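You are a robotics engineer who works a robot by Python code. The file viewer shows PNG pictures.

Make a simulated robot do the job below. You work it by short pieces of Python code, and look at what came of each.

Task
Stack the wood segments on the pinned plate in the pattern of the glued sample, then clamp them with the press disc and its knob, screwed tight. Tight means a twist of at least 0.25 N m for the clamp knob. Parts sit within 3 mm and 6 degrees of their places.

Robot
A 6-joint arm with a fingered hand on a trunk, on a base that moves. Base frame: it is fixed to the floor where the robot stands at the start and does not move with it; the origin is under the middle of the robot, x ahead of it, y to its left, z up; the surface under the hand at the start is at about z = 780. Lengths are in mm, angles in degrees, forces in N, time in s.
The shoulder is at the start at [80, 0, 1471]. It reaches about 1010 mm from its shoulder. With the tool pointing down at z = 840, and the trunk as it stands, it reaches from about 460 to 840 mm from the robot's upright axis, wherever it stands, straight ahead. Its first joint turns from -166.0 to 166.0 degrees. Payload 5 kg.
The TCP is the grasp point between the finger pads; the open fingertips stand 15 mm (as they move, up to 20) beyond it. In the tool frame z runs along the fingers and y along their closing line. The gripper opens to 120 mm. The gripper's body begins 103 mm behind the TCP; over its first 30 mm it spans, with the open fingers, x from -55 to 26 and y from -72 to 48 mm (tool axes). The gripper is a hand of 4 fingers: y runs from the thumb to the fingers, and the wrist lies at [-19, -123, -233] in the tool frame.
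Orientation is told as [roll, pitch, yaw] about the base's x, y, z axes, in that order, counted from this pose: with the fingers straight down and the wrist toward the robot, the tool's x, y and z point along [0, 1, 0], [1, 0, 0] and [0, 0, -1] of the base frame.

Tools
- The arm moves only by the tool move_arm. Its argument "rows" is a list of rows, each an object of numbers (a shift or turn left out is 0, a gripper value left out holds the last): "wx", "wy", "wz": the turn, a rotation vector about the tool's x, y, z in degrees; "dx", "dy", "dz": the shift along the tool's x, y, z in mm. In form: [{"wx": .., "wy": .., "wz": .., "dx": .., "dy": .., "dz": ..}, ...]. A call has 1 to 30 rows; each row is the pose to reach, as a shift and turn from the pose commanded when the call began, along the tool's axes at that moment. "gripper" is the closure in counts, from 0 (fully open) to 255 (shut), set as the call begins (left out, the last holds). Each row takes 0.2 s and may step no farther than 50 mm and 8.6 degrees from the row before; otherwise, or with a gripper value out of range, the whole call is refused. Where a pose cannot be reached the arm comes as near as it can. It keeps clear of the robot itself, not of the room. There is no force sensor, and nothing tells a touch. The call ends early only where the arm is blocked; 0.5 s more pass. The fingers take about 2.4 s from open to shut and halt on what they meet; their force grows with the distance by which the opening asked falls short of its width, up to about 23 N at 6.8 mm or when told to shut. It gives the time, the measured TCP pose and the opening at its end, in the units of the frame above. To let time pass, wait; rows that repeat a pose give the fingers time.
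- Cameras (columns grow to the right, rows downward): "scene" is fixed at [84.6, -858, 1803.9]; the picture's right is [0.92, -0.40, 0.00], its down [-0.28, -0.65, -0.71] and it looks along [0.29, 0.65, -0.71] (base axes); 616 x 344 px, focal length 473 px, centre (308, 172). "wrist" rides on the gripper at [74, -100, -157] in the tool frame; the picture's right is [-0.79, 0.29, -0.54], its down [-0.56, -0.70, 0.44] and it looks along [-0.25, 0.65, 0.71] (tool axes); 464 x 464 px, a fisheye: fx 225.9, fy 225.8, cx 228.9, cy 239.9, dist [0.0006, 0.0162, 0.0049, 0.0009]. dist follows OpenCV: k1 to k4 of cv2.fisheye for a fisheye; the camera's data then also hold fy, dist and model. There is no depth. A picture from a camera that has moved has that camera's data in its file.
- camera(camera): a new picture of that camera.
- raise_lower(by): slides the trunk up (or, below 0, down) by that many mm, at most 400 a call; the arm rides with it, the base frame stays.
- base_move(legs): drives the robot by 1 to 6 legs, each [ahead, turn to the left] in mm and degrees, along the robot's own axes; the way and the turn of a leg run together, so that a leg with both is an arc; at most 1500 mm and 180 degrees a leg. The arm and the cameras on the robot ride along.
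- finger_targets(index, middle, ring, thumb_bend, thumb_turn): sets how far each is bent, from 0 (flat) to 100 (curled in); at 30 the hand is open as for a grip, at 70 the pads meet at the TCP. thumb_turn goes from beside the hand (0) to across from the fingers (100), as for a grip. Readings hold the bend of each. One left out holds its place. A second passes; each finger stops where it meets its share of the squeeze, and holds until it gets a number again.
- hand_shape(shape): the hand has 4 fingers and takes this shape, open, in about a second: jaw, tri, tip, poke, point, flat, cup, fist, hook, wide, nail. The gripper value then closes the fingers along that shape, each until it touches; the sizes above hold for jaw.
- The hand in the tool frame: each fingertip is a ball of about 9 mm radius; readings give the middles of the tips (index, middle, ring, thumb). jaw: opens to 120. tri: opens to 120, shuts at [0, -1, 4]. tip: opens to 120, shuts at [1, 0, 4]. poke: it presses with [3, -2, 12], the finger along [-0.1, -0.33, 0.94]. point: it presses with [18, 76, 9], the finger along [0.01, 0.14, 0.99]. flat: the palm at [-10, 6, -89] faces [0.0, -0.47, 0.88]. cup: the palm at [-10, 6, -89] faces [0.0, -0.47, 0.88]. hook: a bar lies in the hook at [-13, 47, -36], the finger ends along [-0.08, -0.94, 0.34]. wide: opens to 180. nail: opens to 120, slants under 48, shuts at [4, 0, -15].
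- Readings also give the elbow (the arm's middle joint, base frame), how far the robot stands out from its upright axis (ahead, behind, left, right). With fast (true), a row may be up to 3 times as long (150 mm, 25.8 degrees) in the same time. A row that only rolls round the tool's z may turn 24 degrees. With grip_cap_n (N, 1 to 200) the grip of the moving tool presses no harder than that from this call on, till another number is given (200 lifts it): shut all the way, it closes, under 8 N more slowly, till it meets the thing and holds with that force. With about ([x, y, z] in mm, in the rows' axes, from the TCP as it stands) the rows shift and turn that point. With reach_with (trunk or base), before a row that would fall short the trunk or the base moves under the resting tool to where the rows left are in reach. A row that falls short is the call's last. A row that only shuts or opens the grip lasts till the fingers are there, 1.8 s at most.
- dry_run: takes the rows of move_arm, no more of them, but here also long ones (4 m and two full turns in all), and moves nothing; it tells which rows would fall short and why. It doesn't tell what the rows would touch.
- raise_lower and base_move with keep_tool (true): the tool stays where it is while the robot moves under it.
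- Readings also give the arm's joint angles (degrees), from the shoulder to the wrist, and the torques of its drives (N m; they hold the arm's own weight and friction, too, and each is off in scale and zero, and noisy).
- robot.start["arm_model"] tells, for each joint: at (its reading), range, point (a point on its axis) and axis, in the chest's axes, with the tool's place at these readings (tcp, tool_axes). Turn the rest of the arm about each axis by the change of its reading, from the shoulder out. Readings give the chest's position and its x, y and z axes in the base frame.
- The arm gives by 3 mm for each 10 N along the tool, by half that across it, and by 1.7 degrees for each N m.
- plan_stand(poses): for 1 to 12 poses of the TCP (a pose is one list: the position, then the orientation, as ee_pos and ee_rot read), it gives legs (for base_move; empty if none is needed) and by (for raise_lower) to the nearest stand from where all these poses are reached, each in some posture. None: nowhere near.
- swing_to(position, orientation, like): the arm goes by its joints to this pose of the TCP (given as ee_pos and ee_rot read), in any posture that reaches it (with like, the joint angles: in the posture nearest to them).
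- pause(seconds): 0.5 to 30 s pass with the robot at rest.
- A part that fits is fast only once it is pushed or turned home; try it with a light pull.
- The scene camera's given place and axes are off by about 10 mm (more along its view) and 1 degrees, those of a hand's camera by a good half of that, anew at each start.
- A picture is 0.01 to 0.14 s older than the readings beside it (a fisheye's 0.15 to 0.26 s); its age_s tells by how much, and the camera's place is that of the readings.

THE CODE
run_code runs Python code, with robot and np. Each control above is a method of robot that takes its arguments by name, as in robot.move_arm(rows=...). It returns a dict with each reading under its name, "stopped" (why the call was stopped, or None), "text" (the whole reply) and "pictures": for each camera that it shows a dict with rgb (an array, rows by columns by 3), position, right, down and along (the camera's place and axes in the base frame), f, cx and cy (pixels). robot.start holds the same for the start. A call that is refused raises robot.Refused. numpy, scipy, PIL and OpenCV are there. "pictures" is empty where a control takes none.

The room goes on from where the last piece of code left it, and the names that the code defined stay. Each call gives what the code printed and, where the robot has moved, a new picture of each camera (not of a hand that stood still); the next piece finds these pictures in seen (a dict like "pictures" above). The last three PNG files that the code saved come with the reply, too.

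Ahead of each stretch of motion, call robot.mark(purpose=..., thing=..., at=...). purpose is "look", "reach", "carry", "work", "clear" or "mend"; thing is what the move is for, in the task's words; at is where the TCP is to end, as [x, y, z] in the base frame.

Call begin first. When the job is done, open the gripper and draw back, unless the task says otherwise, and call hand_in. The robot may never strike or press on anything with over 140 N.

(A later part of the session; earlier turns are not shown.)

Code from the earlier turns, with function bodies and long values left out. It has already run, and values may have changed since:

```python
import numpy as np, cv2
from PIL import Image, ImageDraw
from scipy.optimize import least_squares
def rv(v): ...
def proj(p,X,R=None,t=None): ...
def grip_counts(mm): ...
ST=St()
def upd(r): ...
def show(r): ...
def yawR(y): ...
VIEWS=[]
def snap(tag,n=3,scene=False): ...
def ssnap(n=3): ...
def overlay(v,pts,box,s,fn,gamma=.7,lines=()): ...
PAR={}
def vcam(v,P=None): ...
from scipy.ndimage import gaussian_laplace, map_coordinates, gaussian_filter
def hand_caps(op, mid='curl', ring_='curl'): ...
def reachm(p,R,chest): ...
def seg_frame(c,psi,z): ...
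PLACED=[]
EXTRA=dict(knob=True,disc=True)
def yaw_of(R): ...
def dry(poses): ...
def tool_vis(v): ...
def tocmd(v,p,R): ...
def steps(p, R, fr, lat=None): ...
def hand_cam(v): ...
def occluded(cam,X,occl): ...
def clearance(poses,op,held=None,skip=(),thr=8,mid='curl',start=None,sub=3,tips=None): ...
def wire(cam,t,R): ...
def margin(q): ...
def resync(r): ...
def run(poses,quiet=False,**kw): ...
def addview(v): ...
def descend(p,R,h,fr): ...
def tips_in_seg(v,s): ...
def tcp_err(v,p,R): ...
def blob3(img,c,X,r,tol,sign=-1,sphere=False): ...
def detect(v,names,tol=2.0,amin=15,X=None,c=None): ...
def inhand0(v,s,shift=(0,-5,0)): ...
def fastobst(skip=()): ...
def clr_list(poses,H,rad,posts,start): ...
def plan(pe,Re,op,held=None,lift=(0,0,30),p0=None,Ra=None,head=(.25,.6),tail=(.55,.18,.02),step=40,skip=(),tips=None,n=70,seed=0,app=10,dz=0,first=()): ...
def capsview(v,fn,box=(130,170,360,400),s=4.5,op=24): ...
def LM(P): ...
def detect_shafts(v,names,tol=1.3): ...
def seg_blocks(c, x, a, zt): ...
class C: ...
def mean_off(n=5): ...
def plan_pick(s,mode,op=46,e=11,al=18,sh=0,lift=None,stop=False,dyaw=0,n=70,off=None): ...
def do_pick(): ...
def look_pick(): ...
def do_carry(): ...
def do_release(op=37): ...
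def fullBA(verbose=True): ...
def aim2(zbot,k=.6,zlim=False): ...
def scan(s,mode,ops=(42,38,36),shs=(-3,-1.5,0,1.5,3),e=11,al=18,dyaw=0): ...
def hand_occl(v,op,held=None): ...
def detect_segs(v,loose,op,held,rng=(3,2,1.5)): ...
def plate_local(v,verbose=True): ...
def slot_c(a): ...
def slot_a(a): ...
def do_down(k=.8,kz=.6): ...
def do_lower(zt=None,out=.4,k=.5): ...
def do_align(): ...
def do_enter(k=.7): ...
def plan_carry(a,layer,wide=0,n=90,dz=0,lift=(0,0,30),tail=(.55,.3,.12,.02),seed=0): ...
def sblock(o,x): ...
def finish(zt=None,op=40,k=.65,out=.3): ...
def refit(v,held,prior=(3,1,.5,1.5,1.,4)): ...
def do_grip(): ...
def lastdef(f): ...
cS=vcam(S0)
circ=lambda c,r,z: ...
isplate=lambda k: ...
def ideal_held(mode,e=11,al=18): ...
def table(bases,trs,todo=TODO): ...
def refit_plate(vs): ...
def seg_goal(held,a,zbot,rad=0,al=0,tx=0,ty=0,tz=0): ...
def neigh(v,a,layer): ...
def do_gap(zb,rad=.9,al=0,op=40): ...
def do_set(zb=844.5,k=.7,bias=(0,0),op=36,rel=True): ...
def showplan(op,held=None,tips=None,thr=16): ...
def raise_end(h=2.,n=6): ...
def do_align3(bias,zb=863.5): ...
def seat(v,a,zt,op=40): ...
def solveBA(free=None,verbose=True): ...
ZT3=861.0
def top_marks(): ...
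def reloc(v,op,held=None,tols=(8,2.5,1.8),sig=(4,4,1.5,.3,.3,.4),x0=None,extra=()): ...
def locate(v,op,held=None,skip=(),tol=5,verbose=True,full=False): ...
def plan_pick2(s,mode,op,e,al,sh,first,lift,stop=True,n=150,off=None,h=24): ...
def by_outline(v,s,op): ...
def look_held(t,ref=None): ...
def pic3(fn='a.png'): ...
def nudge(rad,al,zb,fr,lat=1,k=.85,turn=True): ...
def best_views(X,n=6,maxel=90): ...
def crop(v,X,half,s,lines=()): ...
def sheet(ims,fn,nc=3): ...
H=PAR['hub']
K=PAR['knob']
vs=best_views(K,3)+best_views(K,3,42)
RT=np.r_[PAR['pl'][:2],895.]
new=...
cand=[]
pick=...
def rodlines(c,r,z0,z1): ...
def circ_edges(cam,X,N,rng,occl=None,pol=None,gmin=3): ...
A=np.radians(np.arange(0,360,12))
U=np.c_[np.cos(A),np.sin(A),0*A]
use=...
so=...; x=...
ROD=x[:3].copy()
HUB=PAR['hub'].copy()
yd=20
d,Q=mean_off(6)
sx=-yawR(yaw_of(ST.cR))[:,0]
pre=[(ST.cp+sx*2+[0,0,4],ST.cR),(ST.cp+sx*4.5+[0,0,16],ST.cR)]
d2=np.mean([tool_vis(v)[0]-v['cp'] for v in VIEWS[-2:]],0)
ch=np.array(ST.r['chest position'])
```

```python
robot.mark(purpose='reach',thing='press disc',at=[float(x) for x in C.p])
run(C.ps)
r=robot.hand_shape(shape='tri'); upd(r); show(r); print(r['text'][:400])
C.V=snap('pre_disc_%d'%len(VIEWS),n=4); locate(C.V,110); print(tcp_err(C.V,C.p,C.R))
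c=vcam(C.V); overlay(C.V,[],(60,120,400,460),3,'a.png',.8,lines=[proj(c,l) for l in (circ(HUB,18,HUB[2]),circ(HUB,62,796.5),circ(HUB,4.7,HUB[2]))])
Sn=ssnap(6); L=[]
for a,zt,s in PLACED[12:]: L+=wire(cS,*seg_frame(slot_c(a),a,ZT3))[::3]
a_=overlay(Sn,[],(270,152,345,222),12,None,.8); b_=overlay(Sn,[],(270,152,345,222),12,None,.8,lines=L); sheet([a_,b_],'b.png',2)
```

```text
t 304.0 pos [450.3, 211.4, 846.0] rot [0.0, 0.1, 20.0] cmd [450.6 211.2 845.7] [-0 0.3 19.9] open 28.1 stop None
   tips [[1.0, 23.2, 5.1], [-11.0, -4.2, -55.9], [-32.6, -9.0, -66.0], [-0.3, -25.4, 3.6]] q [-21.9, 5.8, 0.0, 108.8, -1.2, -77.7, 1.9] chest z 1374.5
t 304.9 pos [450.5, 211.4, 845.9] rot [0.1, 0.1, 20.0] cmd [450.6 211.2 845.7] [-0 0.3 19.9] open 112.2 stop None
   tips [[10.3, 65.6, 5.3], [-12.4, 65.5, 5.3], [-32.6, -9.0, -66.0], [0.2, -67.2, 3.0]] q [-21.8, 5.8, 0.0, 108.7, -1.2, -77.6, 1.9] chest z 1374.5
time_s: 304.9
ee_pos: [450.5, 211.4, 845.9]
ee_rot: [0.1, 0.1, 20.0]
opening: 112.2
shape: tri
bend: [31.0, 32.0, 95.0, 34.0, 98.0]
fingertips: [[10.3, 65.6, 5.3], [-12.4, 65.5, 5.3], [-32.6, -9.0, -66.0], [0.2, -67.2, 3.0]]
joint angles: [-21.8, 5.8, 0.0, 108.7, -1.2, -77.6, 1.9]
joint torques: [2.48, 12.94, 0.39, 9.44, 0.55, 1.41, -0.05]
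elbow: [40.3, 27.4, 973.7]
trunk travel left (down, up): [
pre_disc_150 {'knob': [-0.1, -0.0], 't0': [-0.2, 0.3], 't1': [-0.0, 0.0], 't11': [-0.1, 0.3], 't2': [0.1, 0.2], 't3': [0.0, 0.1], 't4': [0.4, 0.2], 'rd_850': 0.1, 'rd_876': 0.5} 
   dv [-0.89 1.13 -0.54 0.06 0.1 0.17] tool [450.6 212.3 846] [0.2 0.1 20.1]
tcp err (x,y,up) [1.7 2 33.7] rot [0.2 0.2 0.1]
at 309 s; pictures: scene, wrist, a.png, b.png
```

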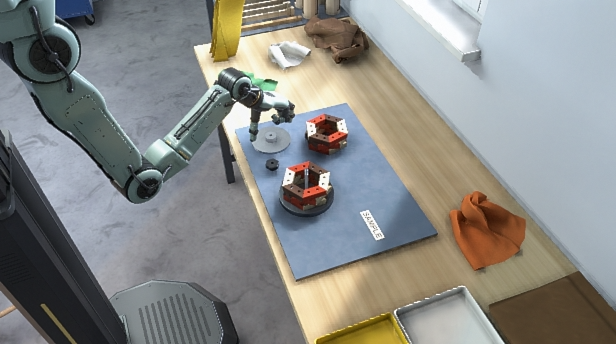

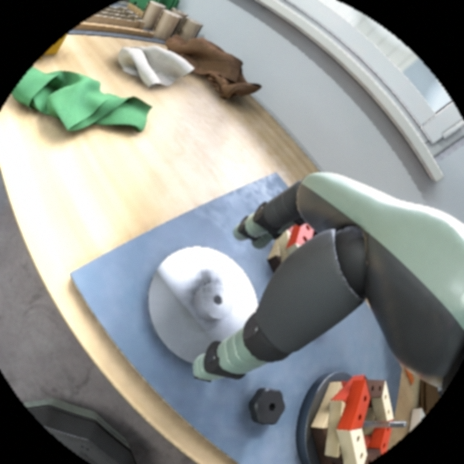

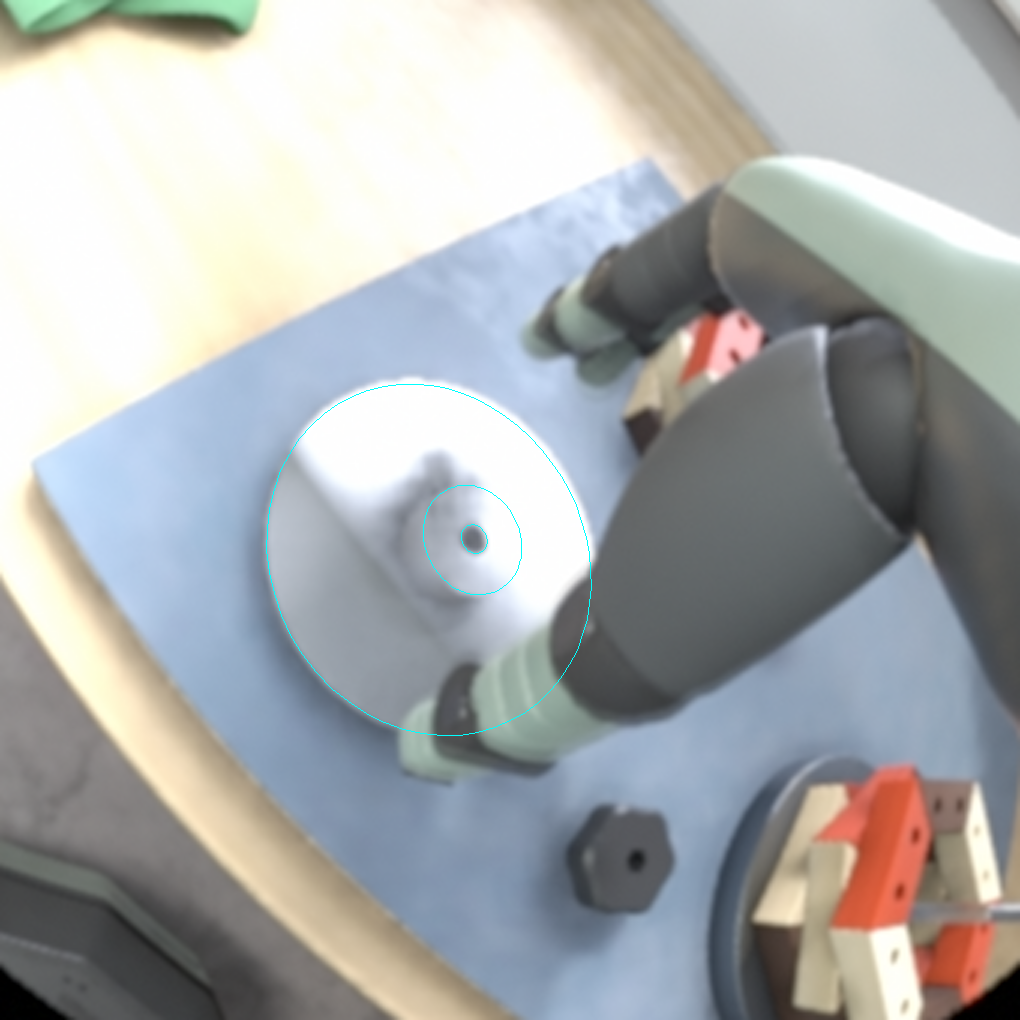

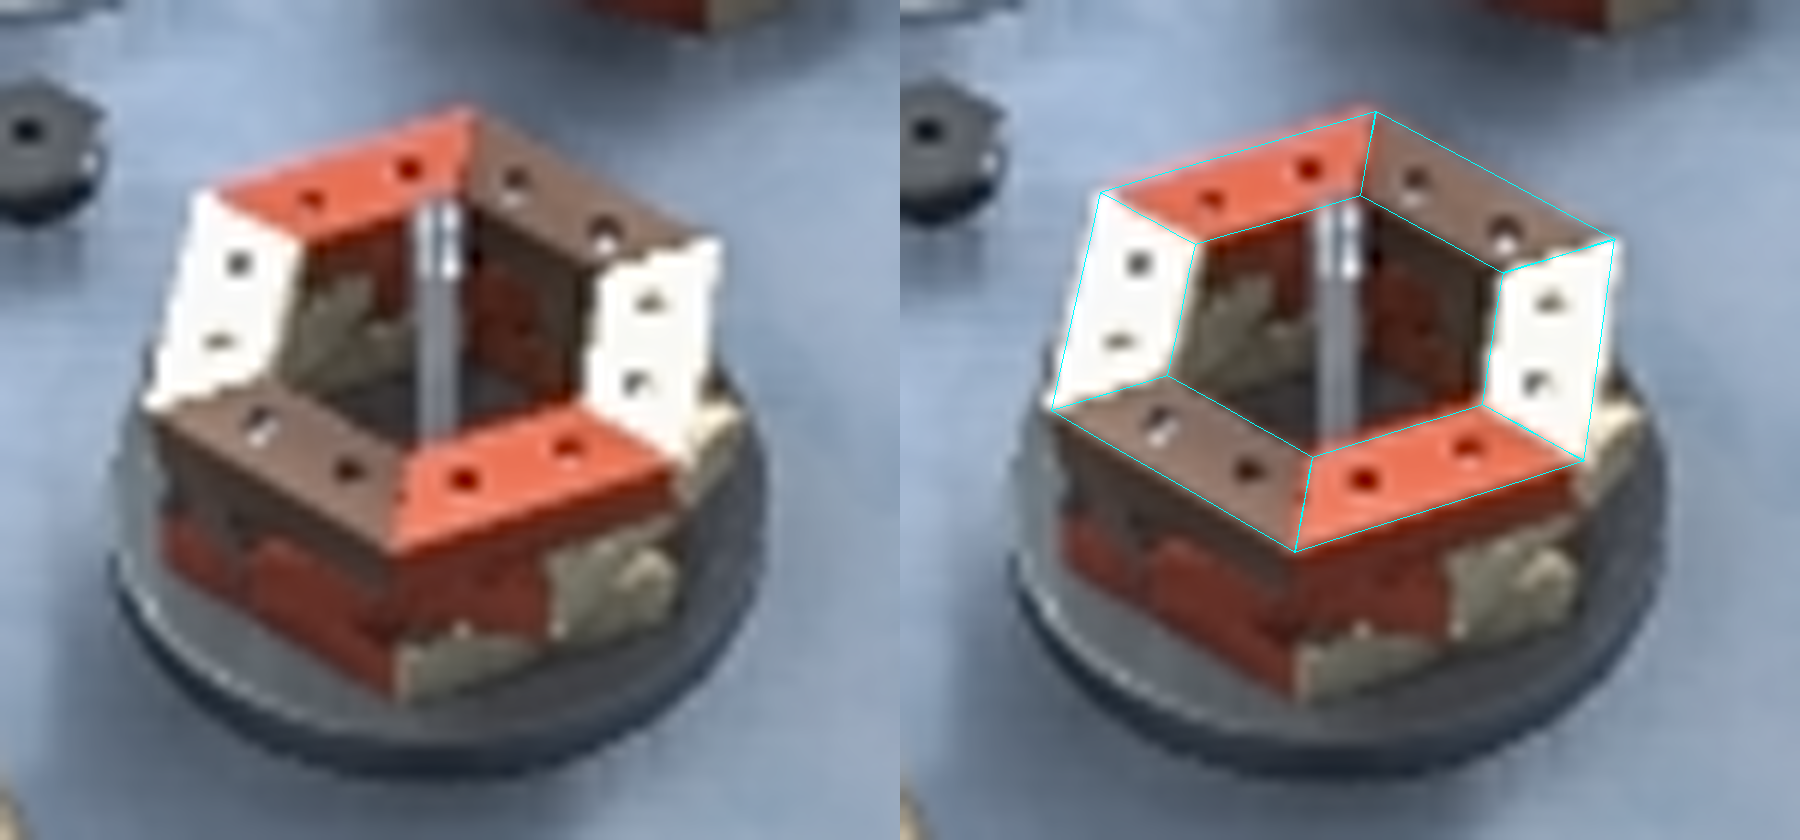

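```python
C.p=np.r_[HUB[:2],812.5]-C.R@np.array([-.7,.8,0])
pc,Rc=tocmd(C.V,C.p,C.R); run(steps(pc,Rc,[3,6,6.5,6.5,6,4,1.5,.2],lat=2),gripper=grip_counts(54))
C.V=snap('at_disc_%d'%len(VIEWS),n=4); locate(C.V,54); print(tcp_err(C.V,C.p,C.R))
c=vcam(C.V); overlay(C.V,[],(100,180,340,420),4,'a.png',.9,lines=[proj(c,l) for l in (circ(HUB,18,HUB[2]),circ(HUB,62,796.5),circ(HUB,4.7,HUB[2]))])
```

```text
t 313.0 pos [446.8, 209.0, 815.1] rot [-0.1, -0.6, 20.0] cmd [448.2 209.3 812.1] [-0.2 0.2 19.7] open 45.2 stop None
   tips [[11.7, 32.6, 5.7], [-10.8, 32.5, 4.4], [-33.2, -9.5, -68.4], [1.3, -26.6, 1.9]] q [-21.9, 3.8, 0.0, 105.4, -1.4, -71.7, 2.0] chest z 1374.9
at_disc_151 {'knob': [-0.0, -0.0]} 
   dv [-0.27 1.84 -0.49 0.04 -0.01 -0.07] tool [448.2 210.7 813.9] [-0.1 -0.5 19.9]
tcp err (x,y,up) [0.3 0 1.4] rot [0.1 -0.5 -0.1]
at 313 s; pictures: scene, wrist, a.png
```

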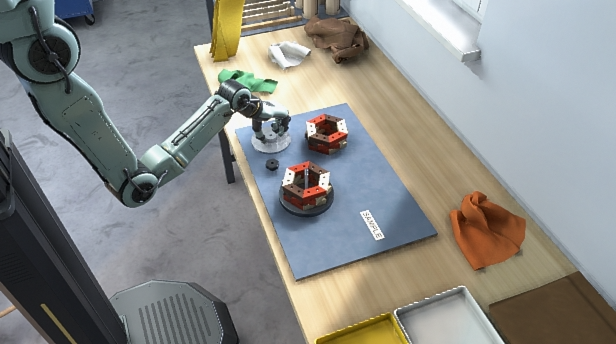

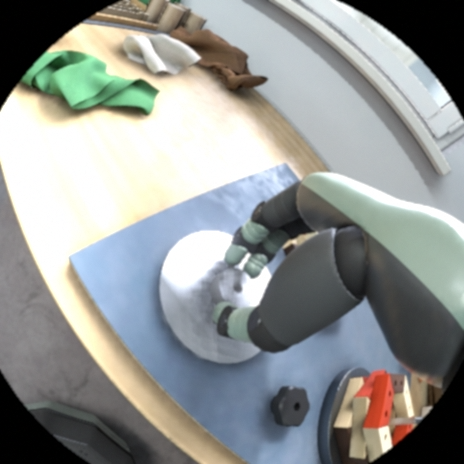

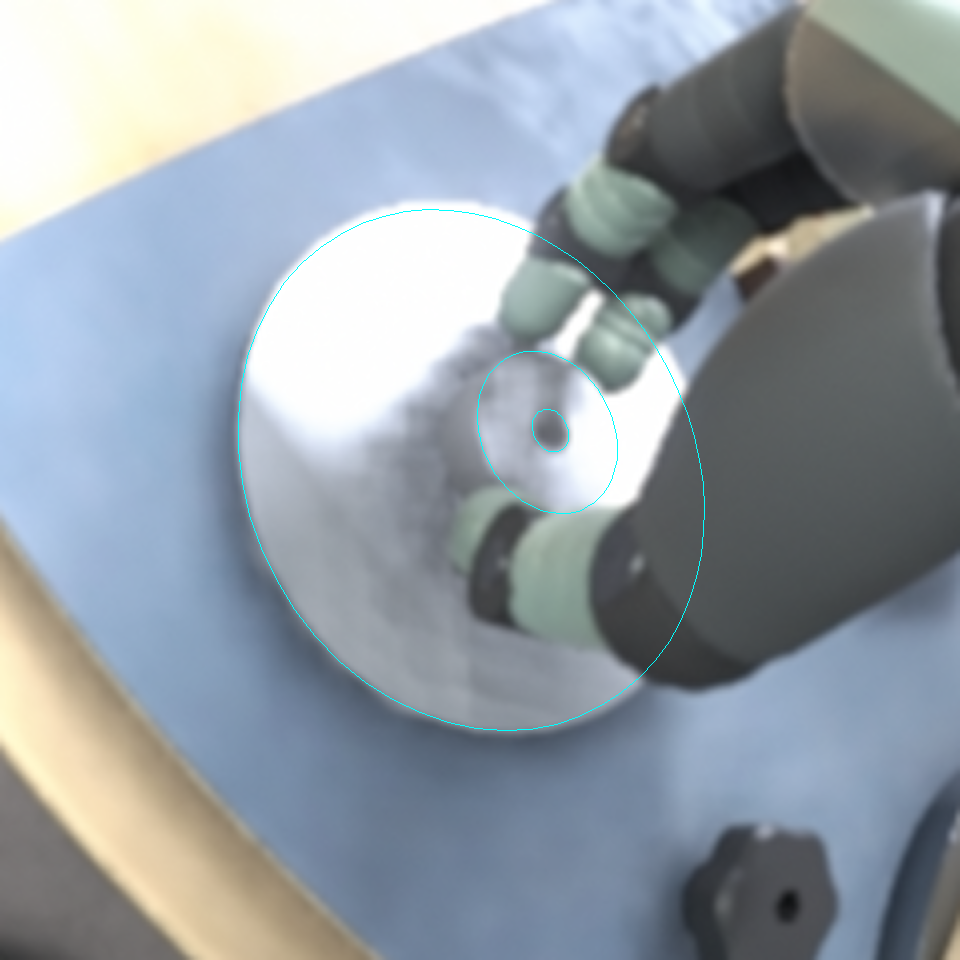

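```python
pc=ST.cp+C.R@np.array([0,-2,0])+[0,0,-1.2]
run([(pc+[0,0,.6],ST.cR),(pc,ST.cR)])
C.V=snap('at_disc_%d'%len(VIEWS),n=4); locate(C.V,50); print(tcp_err(C.V,C.p,C.R))
```

```text
t 314.0 pos [445.5, 208.4, 814.5] rot [0.0, -0.3, 19.9] cmd [446.4 208.7 810.9] [-0.2 0.2 19.7] open 60.4 stop None
   tips [[11.7, 38.6, 4.7], [-11.2, 36.6, 5.2], [-32.5, -8.0, -65.3], [0.2, -43.1, 4.0]] q [-21.8, 3.7, 0.0, 105.6, -1.4, -72.1, 2.0] chest z 1374.9
at_disc_152 {'knob': [0.0, 0.0], 'hub': [-0.0, -0.1]} 
   dv [0.36 3.21 0.96 -0.07 0.02 -0.03] tool [446.8 210.1 814.5] [-0.2 -0.2 19.8]
tcp err (x,y,up) [0.2 -1.5 2] rot [-0.1 -0.2 -0.2]
at 314 s; pictures: scene, wrist
```

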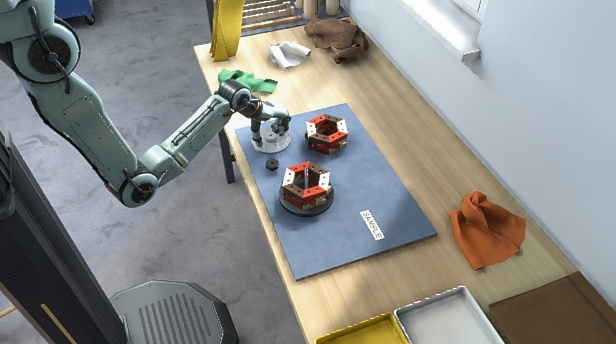

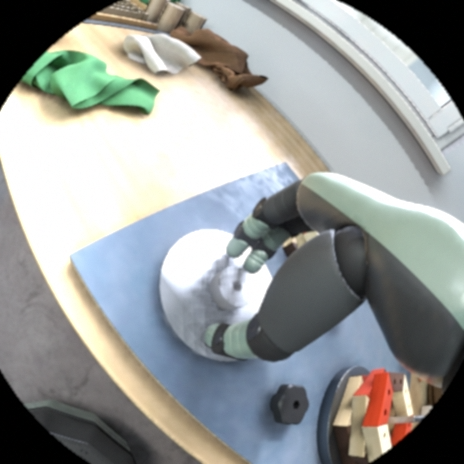

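```python
print(ST.r['joint torques'], ST.r['bend'])
c=vcam(C.V); overlay(C.V,[],(170,210,300,370),7,'a.png',1.3)
# disc rim height/radius from views where it lay free
A=np.radians(np.arange(0,360,6)); U=np.c_[np.cos(A),np.sin(A),0*A]
use=[v for v in VIEWS if v['tag'] in('pre_r2','pre_r3b','rel_b6_109','dn_r1_82','pp_b1_144','pp_r5_87','rel_r5_94','pre_disc_150','pp_c5_136','pp_r1_79')]
x=np.r_[HUB[:2],796.5,62]
for rg in (2.5,1.5,1.2):
    Es=[circ_edges(vcam(v),x[:3]+x[3]*U,U,rg,occl=hand_occl(v,110 if 'disc' in v['tag'] else 30),gmin=5) for v in use]
    far=[((x[:3]+x[3]*U-vcam(v)['position'])*U).sum(1)>0 for v in use]
    f=lambda x:np.concatenate([(((proj(vcam(v),x[:3]+x[3]*U)-E)*m).sum(1)*w)[ok] for v,(E,m,ok,w),fr in zip(use,Es,far)])/.4
    so=least_squares(f,x,loss='soft_l1'); x=so.x
print(x.round(2),len(so.fun),np.median(np.abs(so.fun)).round(2))
```

```text
[3.2, 7.63, -0.22, 5.39, 0.38, 0.13, -0.3] [50.0, 52.0, 95.0, 49.0, 100.0]
[448.88 210.16 798.38 62.47] 535 0.35
at 314 s; pictures: a.png
```

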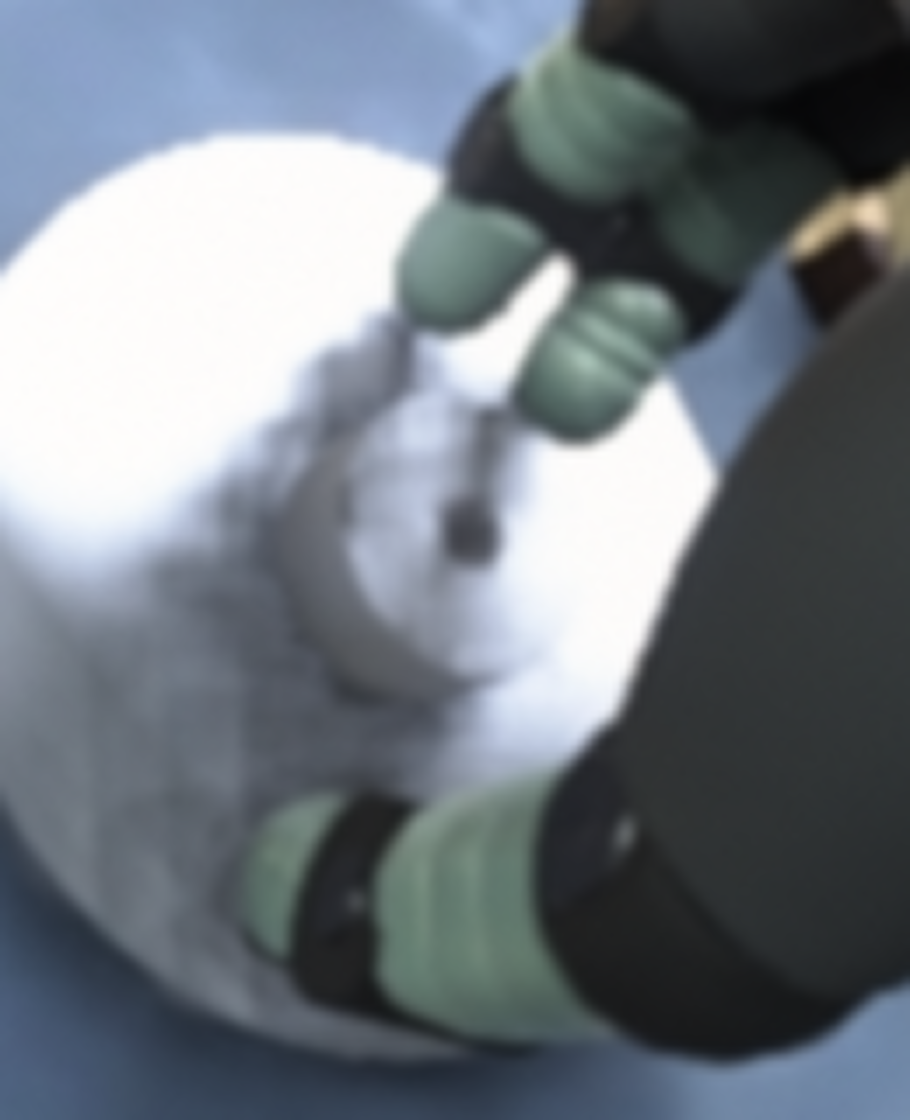

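```python
ZD=798.4; RD=62.4; HUB[:2]=[449.0,210.1]
pc=ST.cp+C.R@np.array([0,1.2,0])+[0,0,4.3]
run([(pc,ST.cR),(pc,ST.cR),(pc,ST.cR),(pc,ST.cR),(pc,ST.cR)],gripper=255,grip_cap_n=18); print(ST.r['joint torques'])
C.V=snap('grip_disc_%d'%len(VIEWS),n=4); EXTRA['disc']=False; locate(C.V,36); print(tcp_err(C.V,C.p,C.R))
overlay(C.V,[],(130,200,330,400),5,'a.png',1.1)
```

```text
t 315.2 pos [445.0, 209.4, 814.7] rot [-0.3, -0.1, 20.0] cmd [447.5 209.1 815.2] [-0.2 0.2 19.7] open 52.3 stop None
   tips [[11.2, 36.2, 5.4], [-10.9, 35.6, 3.8], [-32.5, -8.0, -65.3], [-0.2, -34.6, 4.3]] q [-22.0, 3.6, 0.0, 106.0, -1.6, -72.5, 2.0] chest z 1373.8
[3.25, 11.78, -0.34, 7.78, 0.48, 1.38, -0.03]
grip_disc_153 {'knob': [-0.0, -0.0]} 
   dv [0.07 1.63 -0.39 0.03 -0.01 -0.03] tool [444.8 209.6 815.1] [-0.3 -0.2 19.9]
tcp err (x,y,up) [0.4 -3.6 2.6] rot [-0.2 -0.3 -0.1]
at 315 s; pictures: scene, wrist, a.png
```

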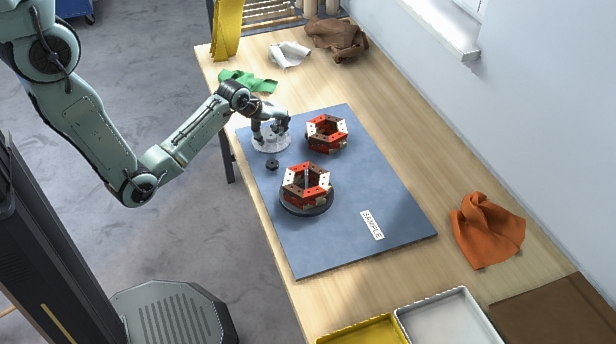

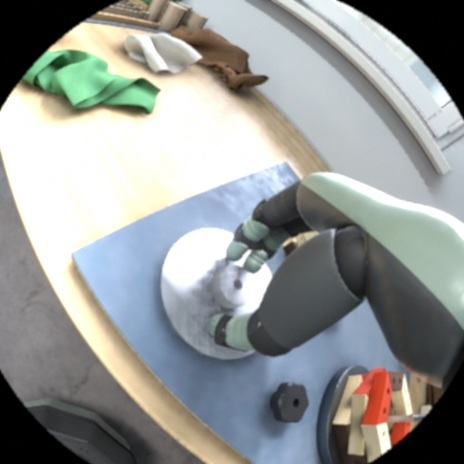

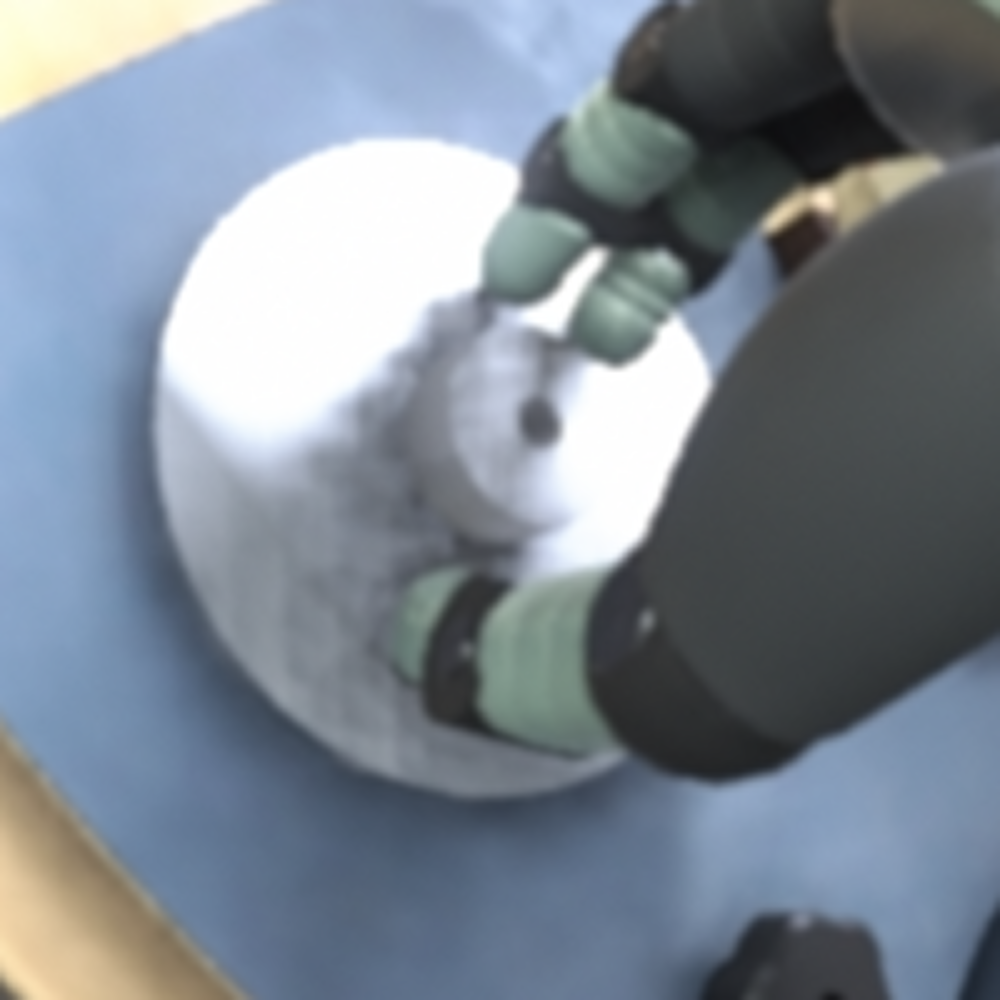

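```python
pc=ST.cp+[0,0,1.5]
run([(pc,ST.cR)]*4); print(ST.r['joint torques'])
```

```text
t 316.1 pos [445.7, 208.6, 816.8] rot [-0.3, -0.2, 20.0] cmd [447.5 209.1 816.7] [-0.2 0.2 19.7] open 53.6 stop None
   tips [[11.2, 36.2, 5.4], [-10.9, 35.6, 3.8], [-32.5, -8.0, -65.3], [-0.6, -37.0, 3.4]] q [-21.9, 3.7, 0.0, 106.0, -1.5, -72.6, 1.9] chest z 1373.8
[2.04, 11.82, -0.06, 9.07, 0.53, 1.33, -0.01]
at 316 s; pictures: scene, wrist
```

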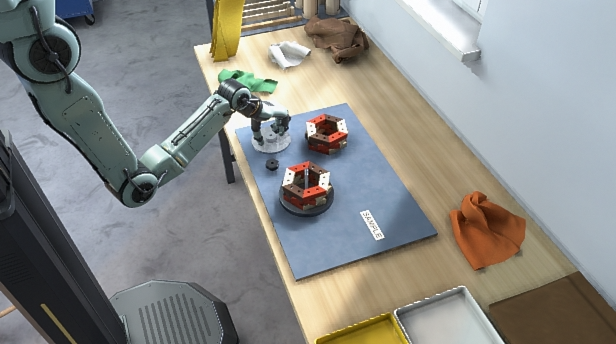

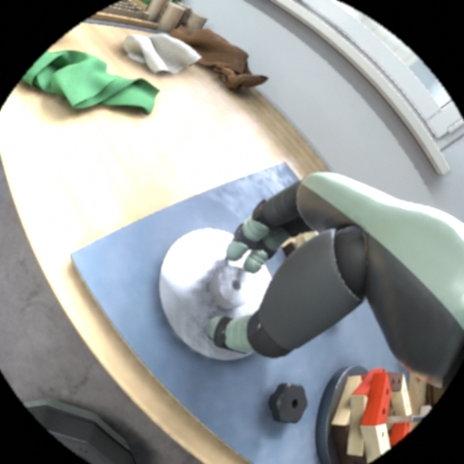

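```python
print(lastdef('run'))
pc=ST.cp+C.R@np.array([0,2,0])+[0,0,-.5]
run([(pc,ST.cR)]*4,gripper=254,grip_cap_n=200); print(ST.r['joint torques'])
```

```text
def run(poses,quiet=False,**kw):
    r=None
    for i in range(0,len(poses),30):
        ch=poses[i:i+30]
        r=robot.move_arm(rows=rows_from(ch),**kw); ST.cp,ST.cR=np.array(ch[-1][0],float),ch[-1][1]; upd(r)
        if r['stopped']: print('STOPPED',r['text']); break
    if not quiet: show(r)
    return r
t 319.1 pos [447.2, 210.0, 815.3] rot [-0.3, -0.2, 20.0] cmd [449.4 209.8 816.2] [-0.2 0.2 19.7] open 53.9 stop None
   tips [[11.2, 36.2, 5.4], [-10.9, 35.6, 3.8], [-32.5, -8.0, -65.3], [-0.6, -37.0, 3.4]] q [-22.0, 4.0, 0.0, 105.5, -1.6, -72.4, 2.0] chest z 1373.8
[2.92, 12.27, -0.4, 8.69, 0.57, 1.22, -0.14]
at 319 s; pictures: scene, wrist
```

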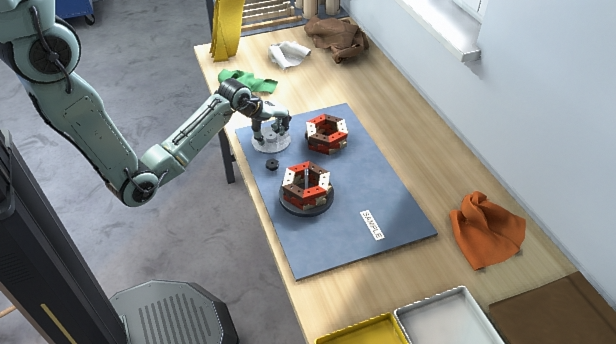

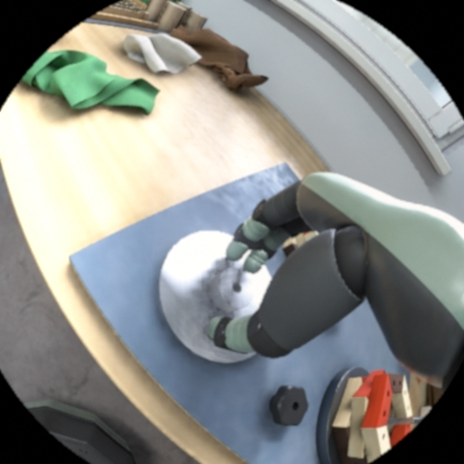

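```python
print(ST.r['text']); print(lastdef('grip_counts'), grip_counts(54))
C.V=snap('at_disc_%d'%len(VIEWS),n=4); overlay(C.V,[],(170,210,300,370),7,'a.png',1.3)
Sn=ssnap(5); overlay(Sn,[],(240,100,310,165),13,'b.png',1)
```

```text
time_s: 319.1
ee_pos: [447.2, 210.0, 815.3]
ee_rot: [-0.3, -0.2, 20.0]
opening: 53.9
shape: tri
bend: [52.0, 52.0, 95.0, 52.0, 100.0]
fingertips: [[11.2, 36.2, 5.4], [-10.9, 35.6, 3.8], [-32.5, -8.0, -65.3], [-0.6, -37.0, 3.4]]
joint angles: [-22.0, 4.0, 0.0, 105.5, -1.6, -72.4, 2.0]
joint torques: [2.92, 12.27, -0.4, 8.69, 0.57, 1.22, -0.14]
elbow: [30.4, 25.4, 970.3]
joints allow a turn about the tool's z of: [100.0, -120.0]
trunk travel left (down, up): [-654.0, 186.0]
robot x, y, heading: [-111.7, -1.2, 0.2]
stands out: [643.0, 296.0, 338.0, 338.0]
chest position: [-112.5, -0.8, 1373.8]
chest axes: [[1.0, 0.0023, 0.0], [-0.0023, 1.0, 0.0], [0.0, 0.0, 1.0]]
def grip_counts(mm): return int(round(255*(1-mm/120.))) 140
at 319 s; pictures: a.png, b.png
```

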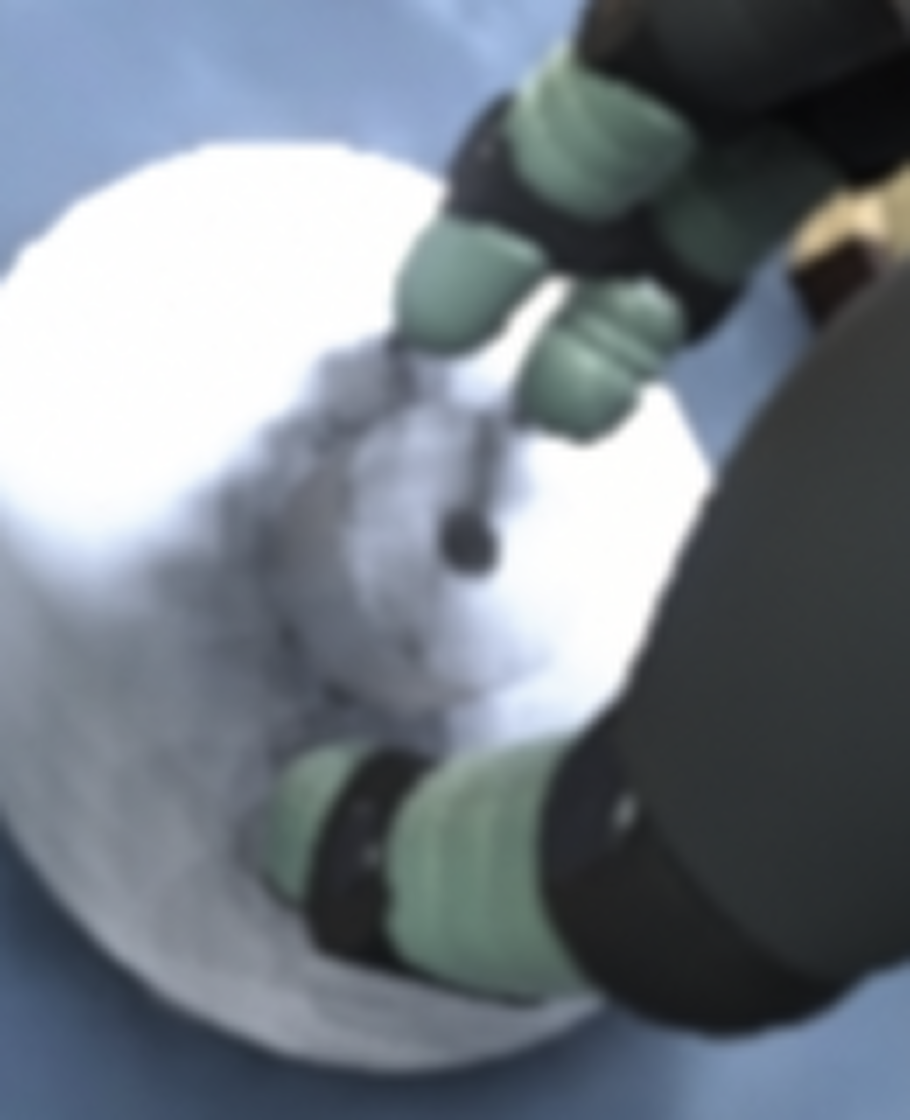

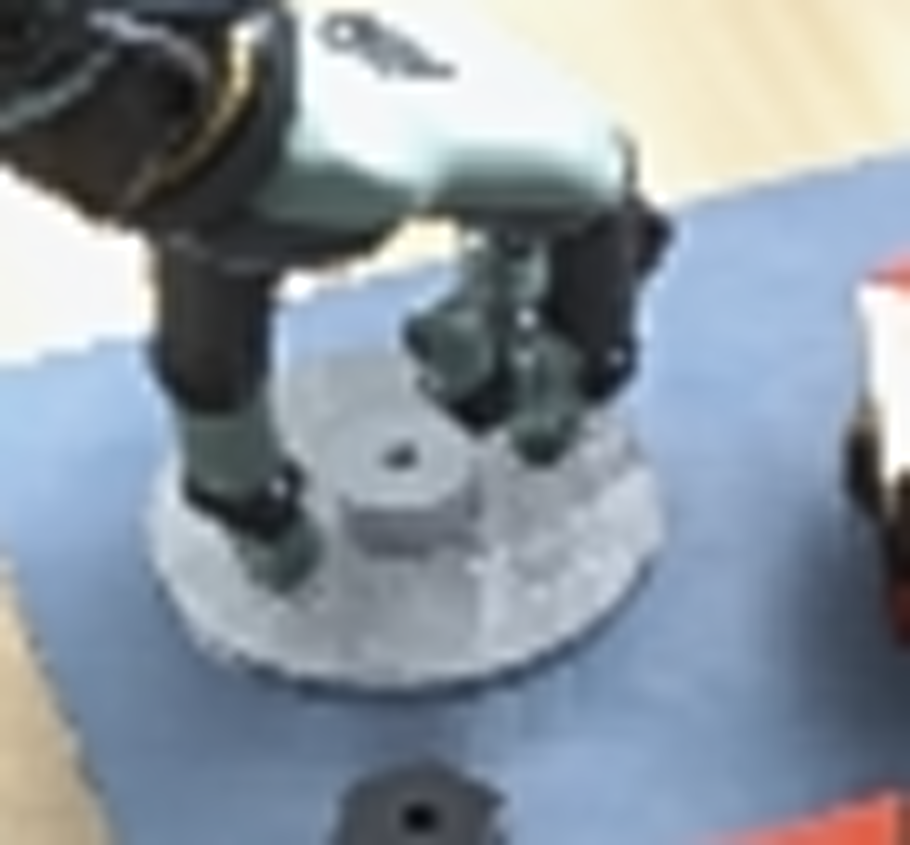

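```python
robot.mark(purpose='mend',thing='press disc',at=[float(x) for x in ST.cp+[0,0,.7]])
pc=ST.cp+[0,0,.7]
run([(pc,ST.cR)]*2,gripper=grip_counts(59))
run([(pc,ST.cR)],gripper=255,grip_cap_n=18); print(ST.r['joint torques'],ST.r['bend'])
```

```text
t 319.9 pos [448.6, 209.6, 817.4] rot [-0.3, -0.2, 20.0] cmd [449.4 209.8 816.9] [-0.2 0.2 19.7] open 58.2 stop None
   tips [[11.0, 38.2, 4.5], [-11.6, 38.5, 3.9], [-32.5, -8.0, -65.3], [1.4, -40.1, 3.9]] q [-21.9, 4.1, 0.0, 105.5, -1.5, -72.5, 1.9] chest z 1373.8
t 322.0 pos [448.5, 209.8, 817.1] rot [-0.3, -0.2, 20.0] cmd [449.4 209.8 816.9] [-0.2 0.2 19.7] open 25.3 stop None
   tips [[12.4, 21.4, 5.2], [-11.1, 21.9, 4.5], [-33.1, -8.3, -70.7], [-0.2, -23.8, 2.9]] q [-21.9, 4.1, 0.0, 105.5, -1.5, -72.5, 2.0] chest z 1373.8
[2.91, 12.74, 0.35, 9.71, 0.49, 1.03, -0.06] [62.0, 62.0, 98.0, 61.0, 100.0]
at 322 s; pictures: scene, wrist
```

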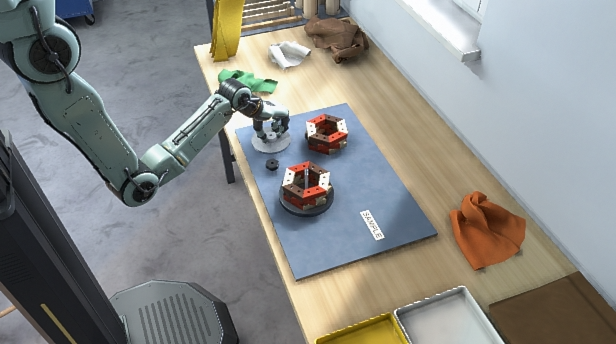

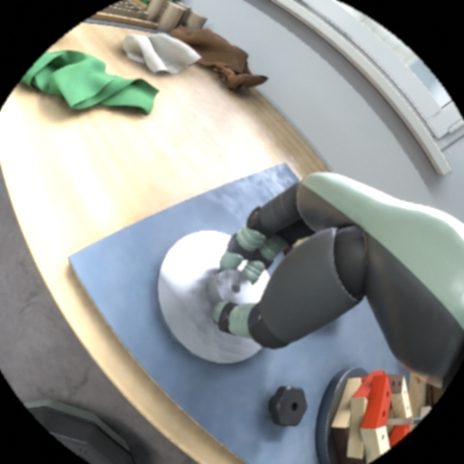

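```python
C.V=snap('grip_disc_%d'%len(VIEWS),n=5); locate(C.V,30); v=C.V; pv,Rv=tool_vis(v); c=vcam(v)
def tri_occl(v,m=5):
    t=np.array(v['tips']); P=[];r=[]
    H,rad=hand_occl(v,max(20,float(t[0,1]-t[3,1]-18))); pv,Rv=tool_vis(v); H=(H-pv)@Rv
    nm=hand_caps(24)[2] if len(hand_caps(24)[2])==len(H) else hand_caps(max(20,float(t[0,1]-t[3,1]-18)))[2]
    ix=H[nm=='ix']; ri=rad[nm=='ix']
    return np.r_[H,ix+[-22,0,0],ix+[5,0,0]],np.r_[rad,ri,ri]+m-3
A=np.radians(np.arange(0,360,4)); U=np.c_[np.cos(A),np.sin(A),0*A]; A2=np.radians(np.arange(0,360,15)); U2=np.c_[np.cos(A2),np.sin(A2),0*A2]
DS=dict(r=62.4,h=16.2,rh=4.4)
def fit_disc(v,t,R,dof='xyzab',prior=(3,3,2,3,3),free=(),rng=(4,2.5,1.5)):
    # t: centre of the disc's top face, in the tool frame; R: its axes
    cam=hand_cam(v); occ=tri_occl(v); idx=['xyzab'.index(k) for k in dof]; x=np.zeros(len(idx)+len(free))
    def un(x):
        d=np.zeros(5); d[idx]=x[:len(idx)]; S=dict(DS); S.update({k:DS[k]+x[len(idx)+i] for i,k in enumerate(free)})
        RR=R@rv([d[3],d[4],0]); tt=t+R@d[:3]; return tt,RR,S,d,tt+S['r']*U@RR.T,tt+(S['rh']*U2+[0,0,S['h']])@RR.T
    for rg in rng:
        tt,RR,S,d,X1,X2=un(x); E1=circ_edges(cam,X1,U@RR.T,rg,occl=occ,gmin=5); E2=circ_edges(cam,X2,U2@RR.T,min(rg,2.5),pol=1,gmin=8)
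        def f(x):
            tt,RR,S,d,X1,X2=un(x); return np.concatenate([(((proj(cam,X)-E)*m).sum(1)*w)[ok]/s for X,(E,m,ok,w),s in((X1,E1,.4),(X2,E2,.4))]+[3*d[idx]/np.array(prior)[idx],x[len(idx):]/.5])
        so=least_squares(f,x,loss='soft_l1'); x=so.x
    tt,RR,S,d,X1,X2=un(x); print('   disc d',d.round(2),{k:round(float(a),2) for k,a in S.items()},'n',E1[2].sum(),E2[2].sum(),'res %.2f'%(.4*np.median(np.abs(so.fun))),'t',tt.round(1))
    im=overlay(v,[],(130,200,330,400),5,None,1.1,lines=[proj(cam,X1),proj(cam,X2),proj(cam,tt+(18*U+[0,0,S['h']])@RR.T)]); D=ImageDraw.Draw(im)
    for u,w in (np.r_[E1[0][E1[2]],E2[0][E2[2]]]-[130,200]+.5)*5-.5: D.ellipse([u-1.5,w-1.5,u+1.5,w+1.5],fill=(255,0,0))
    im.save('a.png'); return tt,RR,S
t0=Rv.T@(np.r_[HUB[:2],ZD]-pv); print(t0.round(1))
tD,RDh,S=fit_disc(v,t0,Rv.T,'xy',free=('r','rh')); tD2,RD2,S2_=fit_disc(v,tD,RDh,free=('rh',))
Sn=ssnap(5); overlay(Sn,[],(240,100,310,165),13,'b.png',1)
```

```text
grip_disc_155 {'knob': [-0.0, -0.0], 't3': [0.0, 0.0]} 
   dv [-0.31 1.21 -0.24 0.01 -0.01 -0.07] tool [448.8 210.1 815.5] [-0.2 -0.2 19.9]
[-0 0.1 17.1]
   disc d [0.92 0.09 0 0 0] {'r': 63.05, 'h': 16.2, 'rh': 4.52} n 50 19 res 0.20 t [-0.2 1 17.1]
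   disc d [-1.04 0.39 0.61 1.51 0.19] {'r': 62.4, 'h': 16.2, 'rh': 4.29} n 50 22 res 0.14 t [0.5 0.2 16.5]
at 322 s; pictures: a.png, b.png
```

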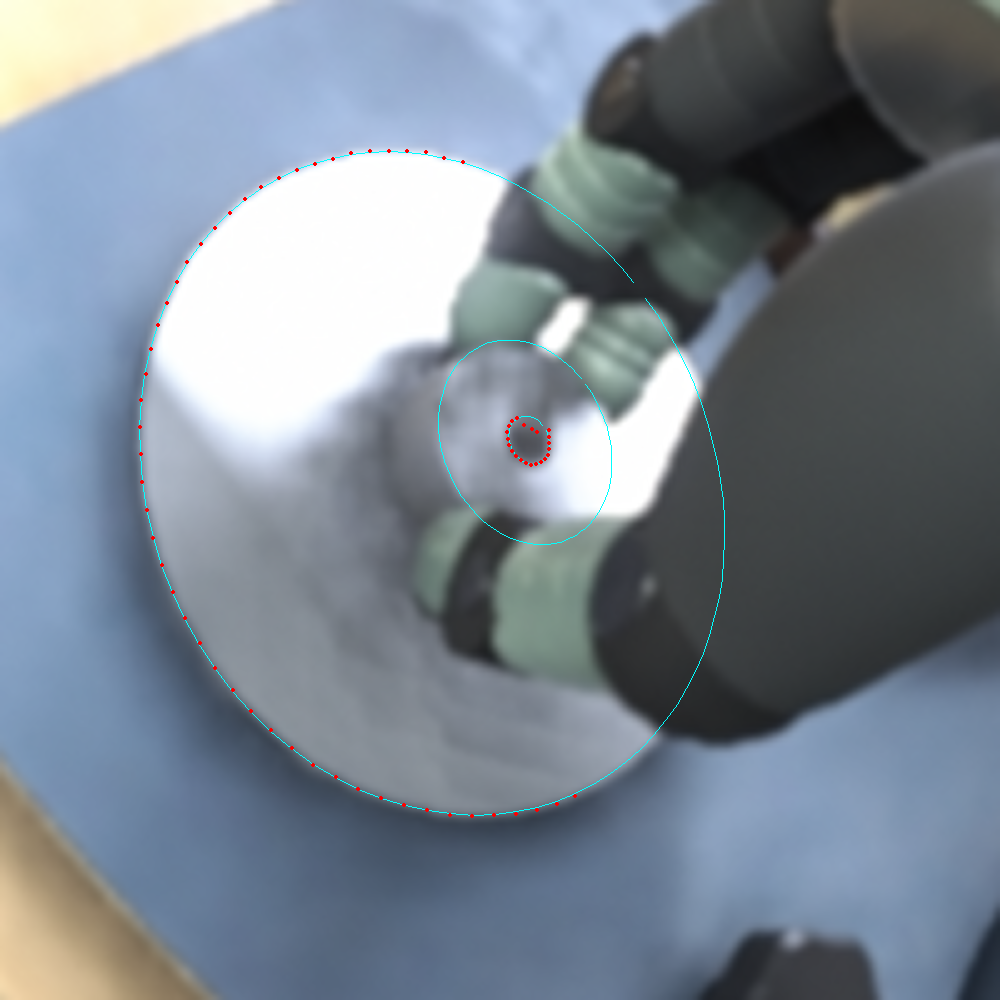

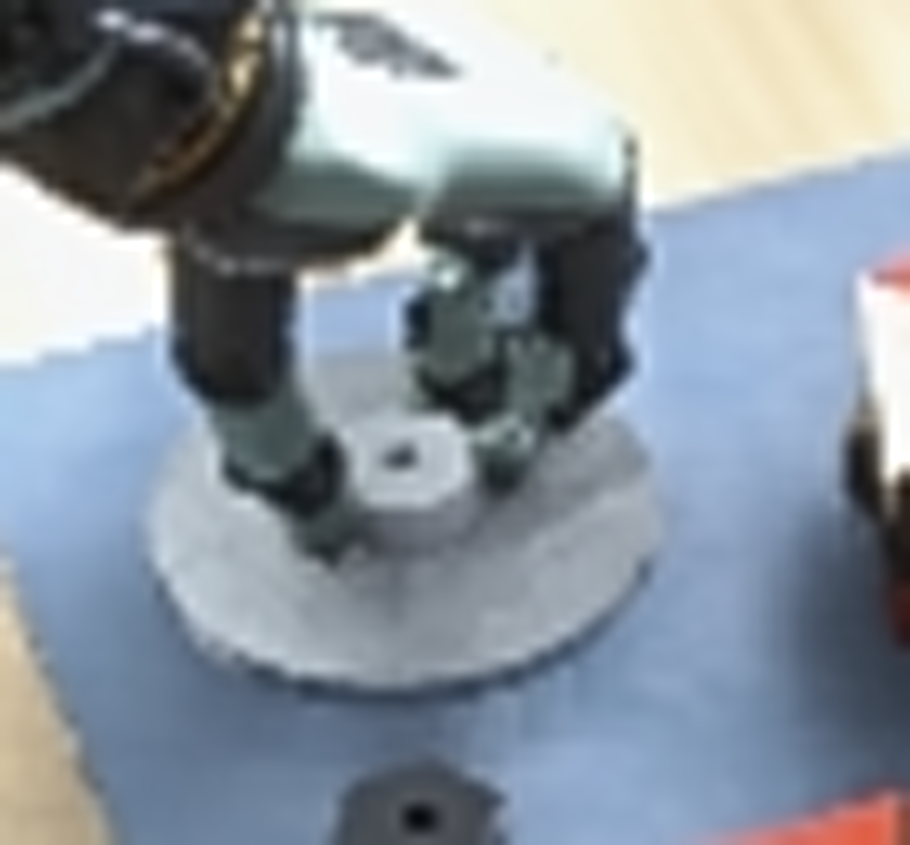

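```python
robot.mark(purpose='carry',thing='press disc',at=[float(ROD[0]),float(ROD[1]),886.])
tB,RB=tD2,RD2
run(steps(ST.cp+[0,0,14],ST.cR,[3,6,4.5,.5])); print(ST.r['joint torques'])
v=snap('lift_disc_%d'%len(VIEWS),n=3); addview(v); t1,R1,_=fit_disc(v,tB,RB,free=('rh',))
if np.abs(t1-tB).max()<2.2:
    r=robot.raise_lower(by=106); resync(r)
```

```text
t 323.1 pos [448.4, 209.5, 830.0] rot [-0.3, -0.2, 20.0] cmd [449.4 209.8 830.9] [-0.2 0.2 19.7] open 24.1 stop None
   tips [[12.0, 19.9, 5.2], [-11.8, 21.1, 3.1], [-33.2, -4.3, -77.5], [0.4, -23.2, 2.6]] q [-21.9, 4.5, 0.0, 107.4, -1.5, -74.7, 1.9] chest z 1374.0
[3.07, 14.52, 0.33, 9.69, 0.62, 1.63, 0.0]
   disc d [0.25 -0.52 -0.13 -1.91 -0.7] {'r': 62.4, 'h': 16.2, 'rh': 4.48} n 50 22 res 0.13 t [-0.1 0.2 16.6]
t 324.9 pos [448.4, 209.9, 935.2] rot [-0.3, -0.1, 20.0] cmd [448.4 209.9 935.2] [-0.3 -0.1 20] open 23.9 stop None
   tips [[12.0, 19.9, 5.2], [-11.8, 21.1, 3.1], [-33.2, -4.3, -77.5], [0.4, -23.2, 2.6]] q [-21.9, 4.5, 0.0, 107.3, -1.5, -74.7, 1.9] chest z 1479.4
   base [-111.7, -1.2, 0.2]
at 325 s; pictures: scene, wrist, a.png
```

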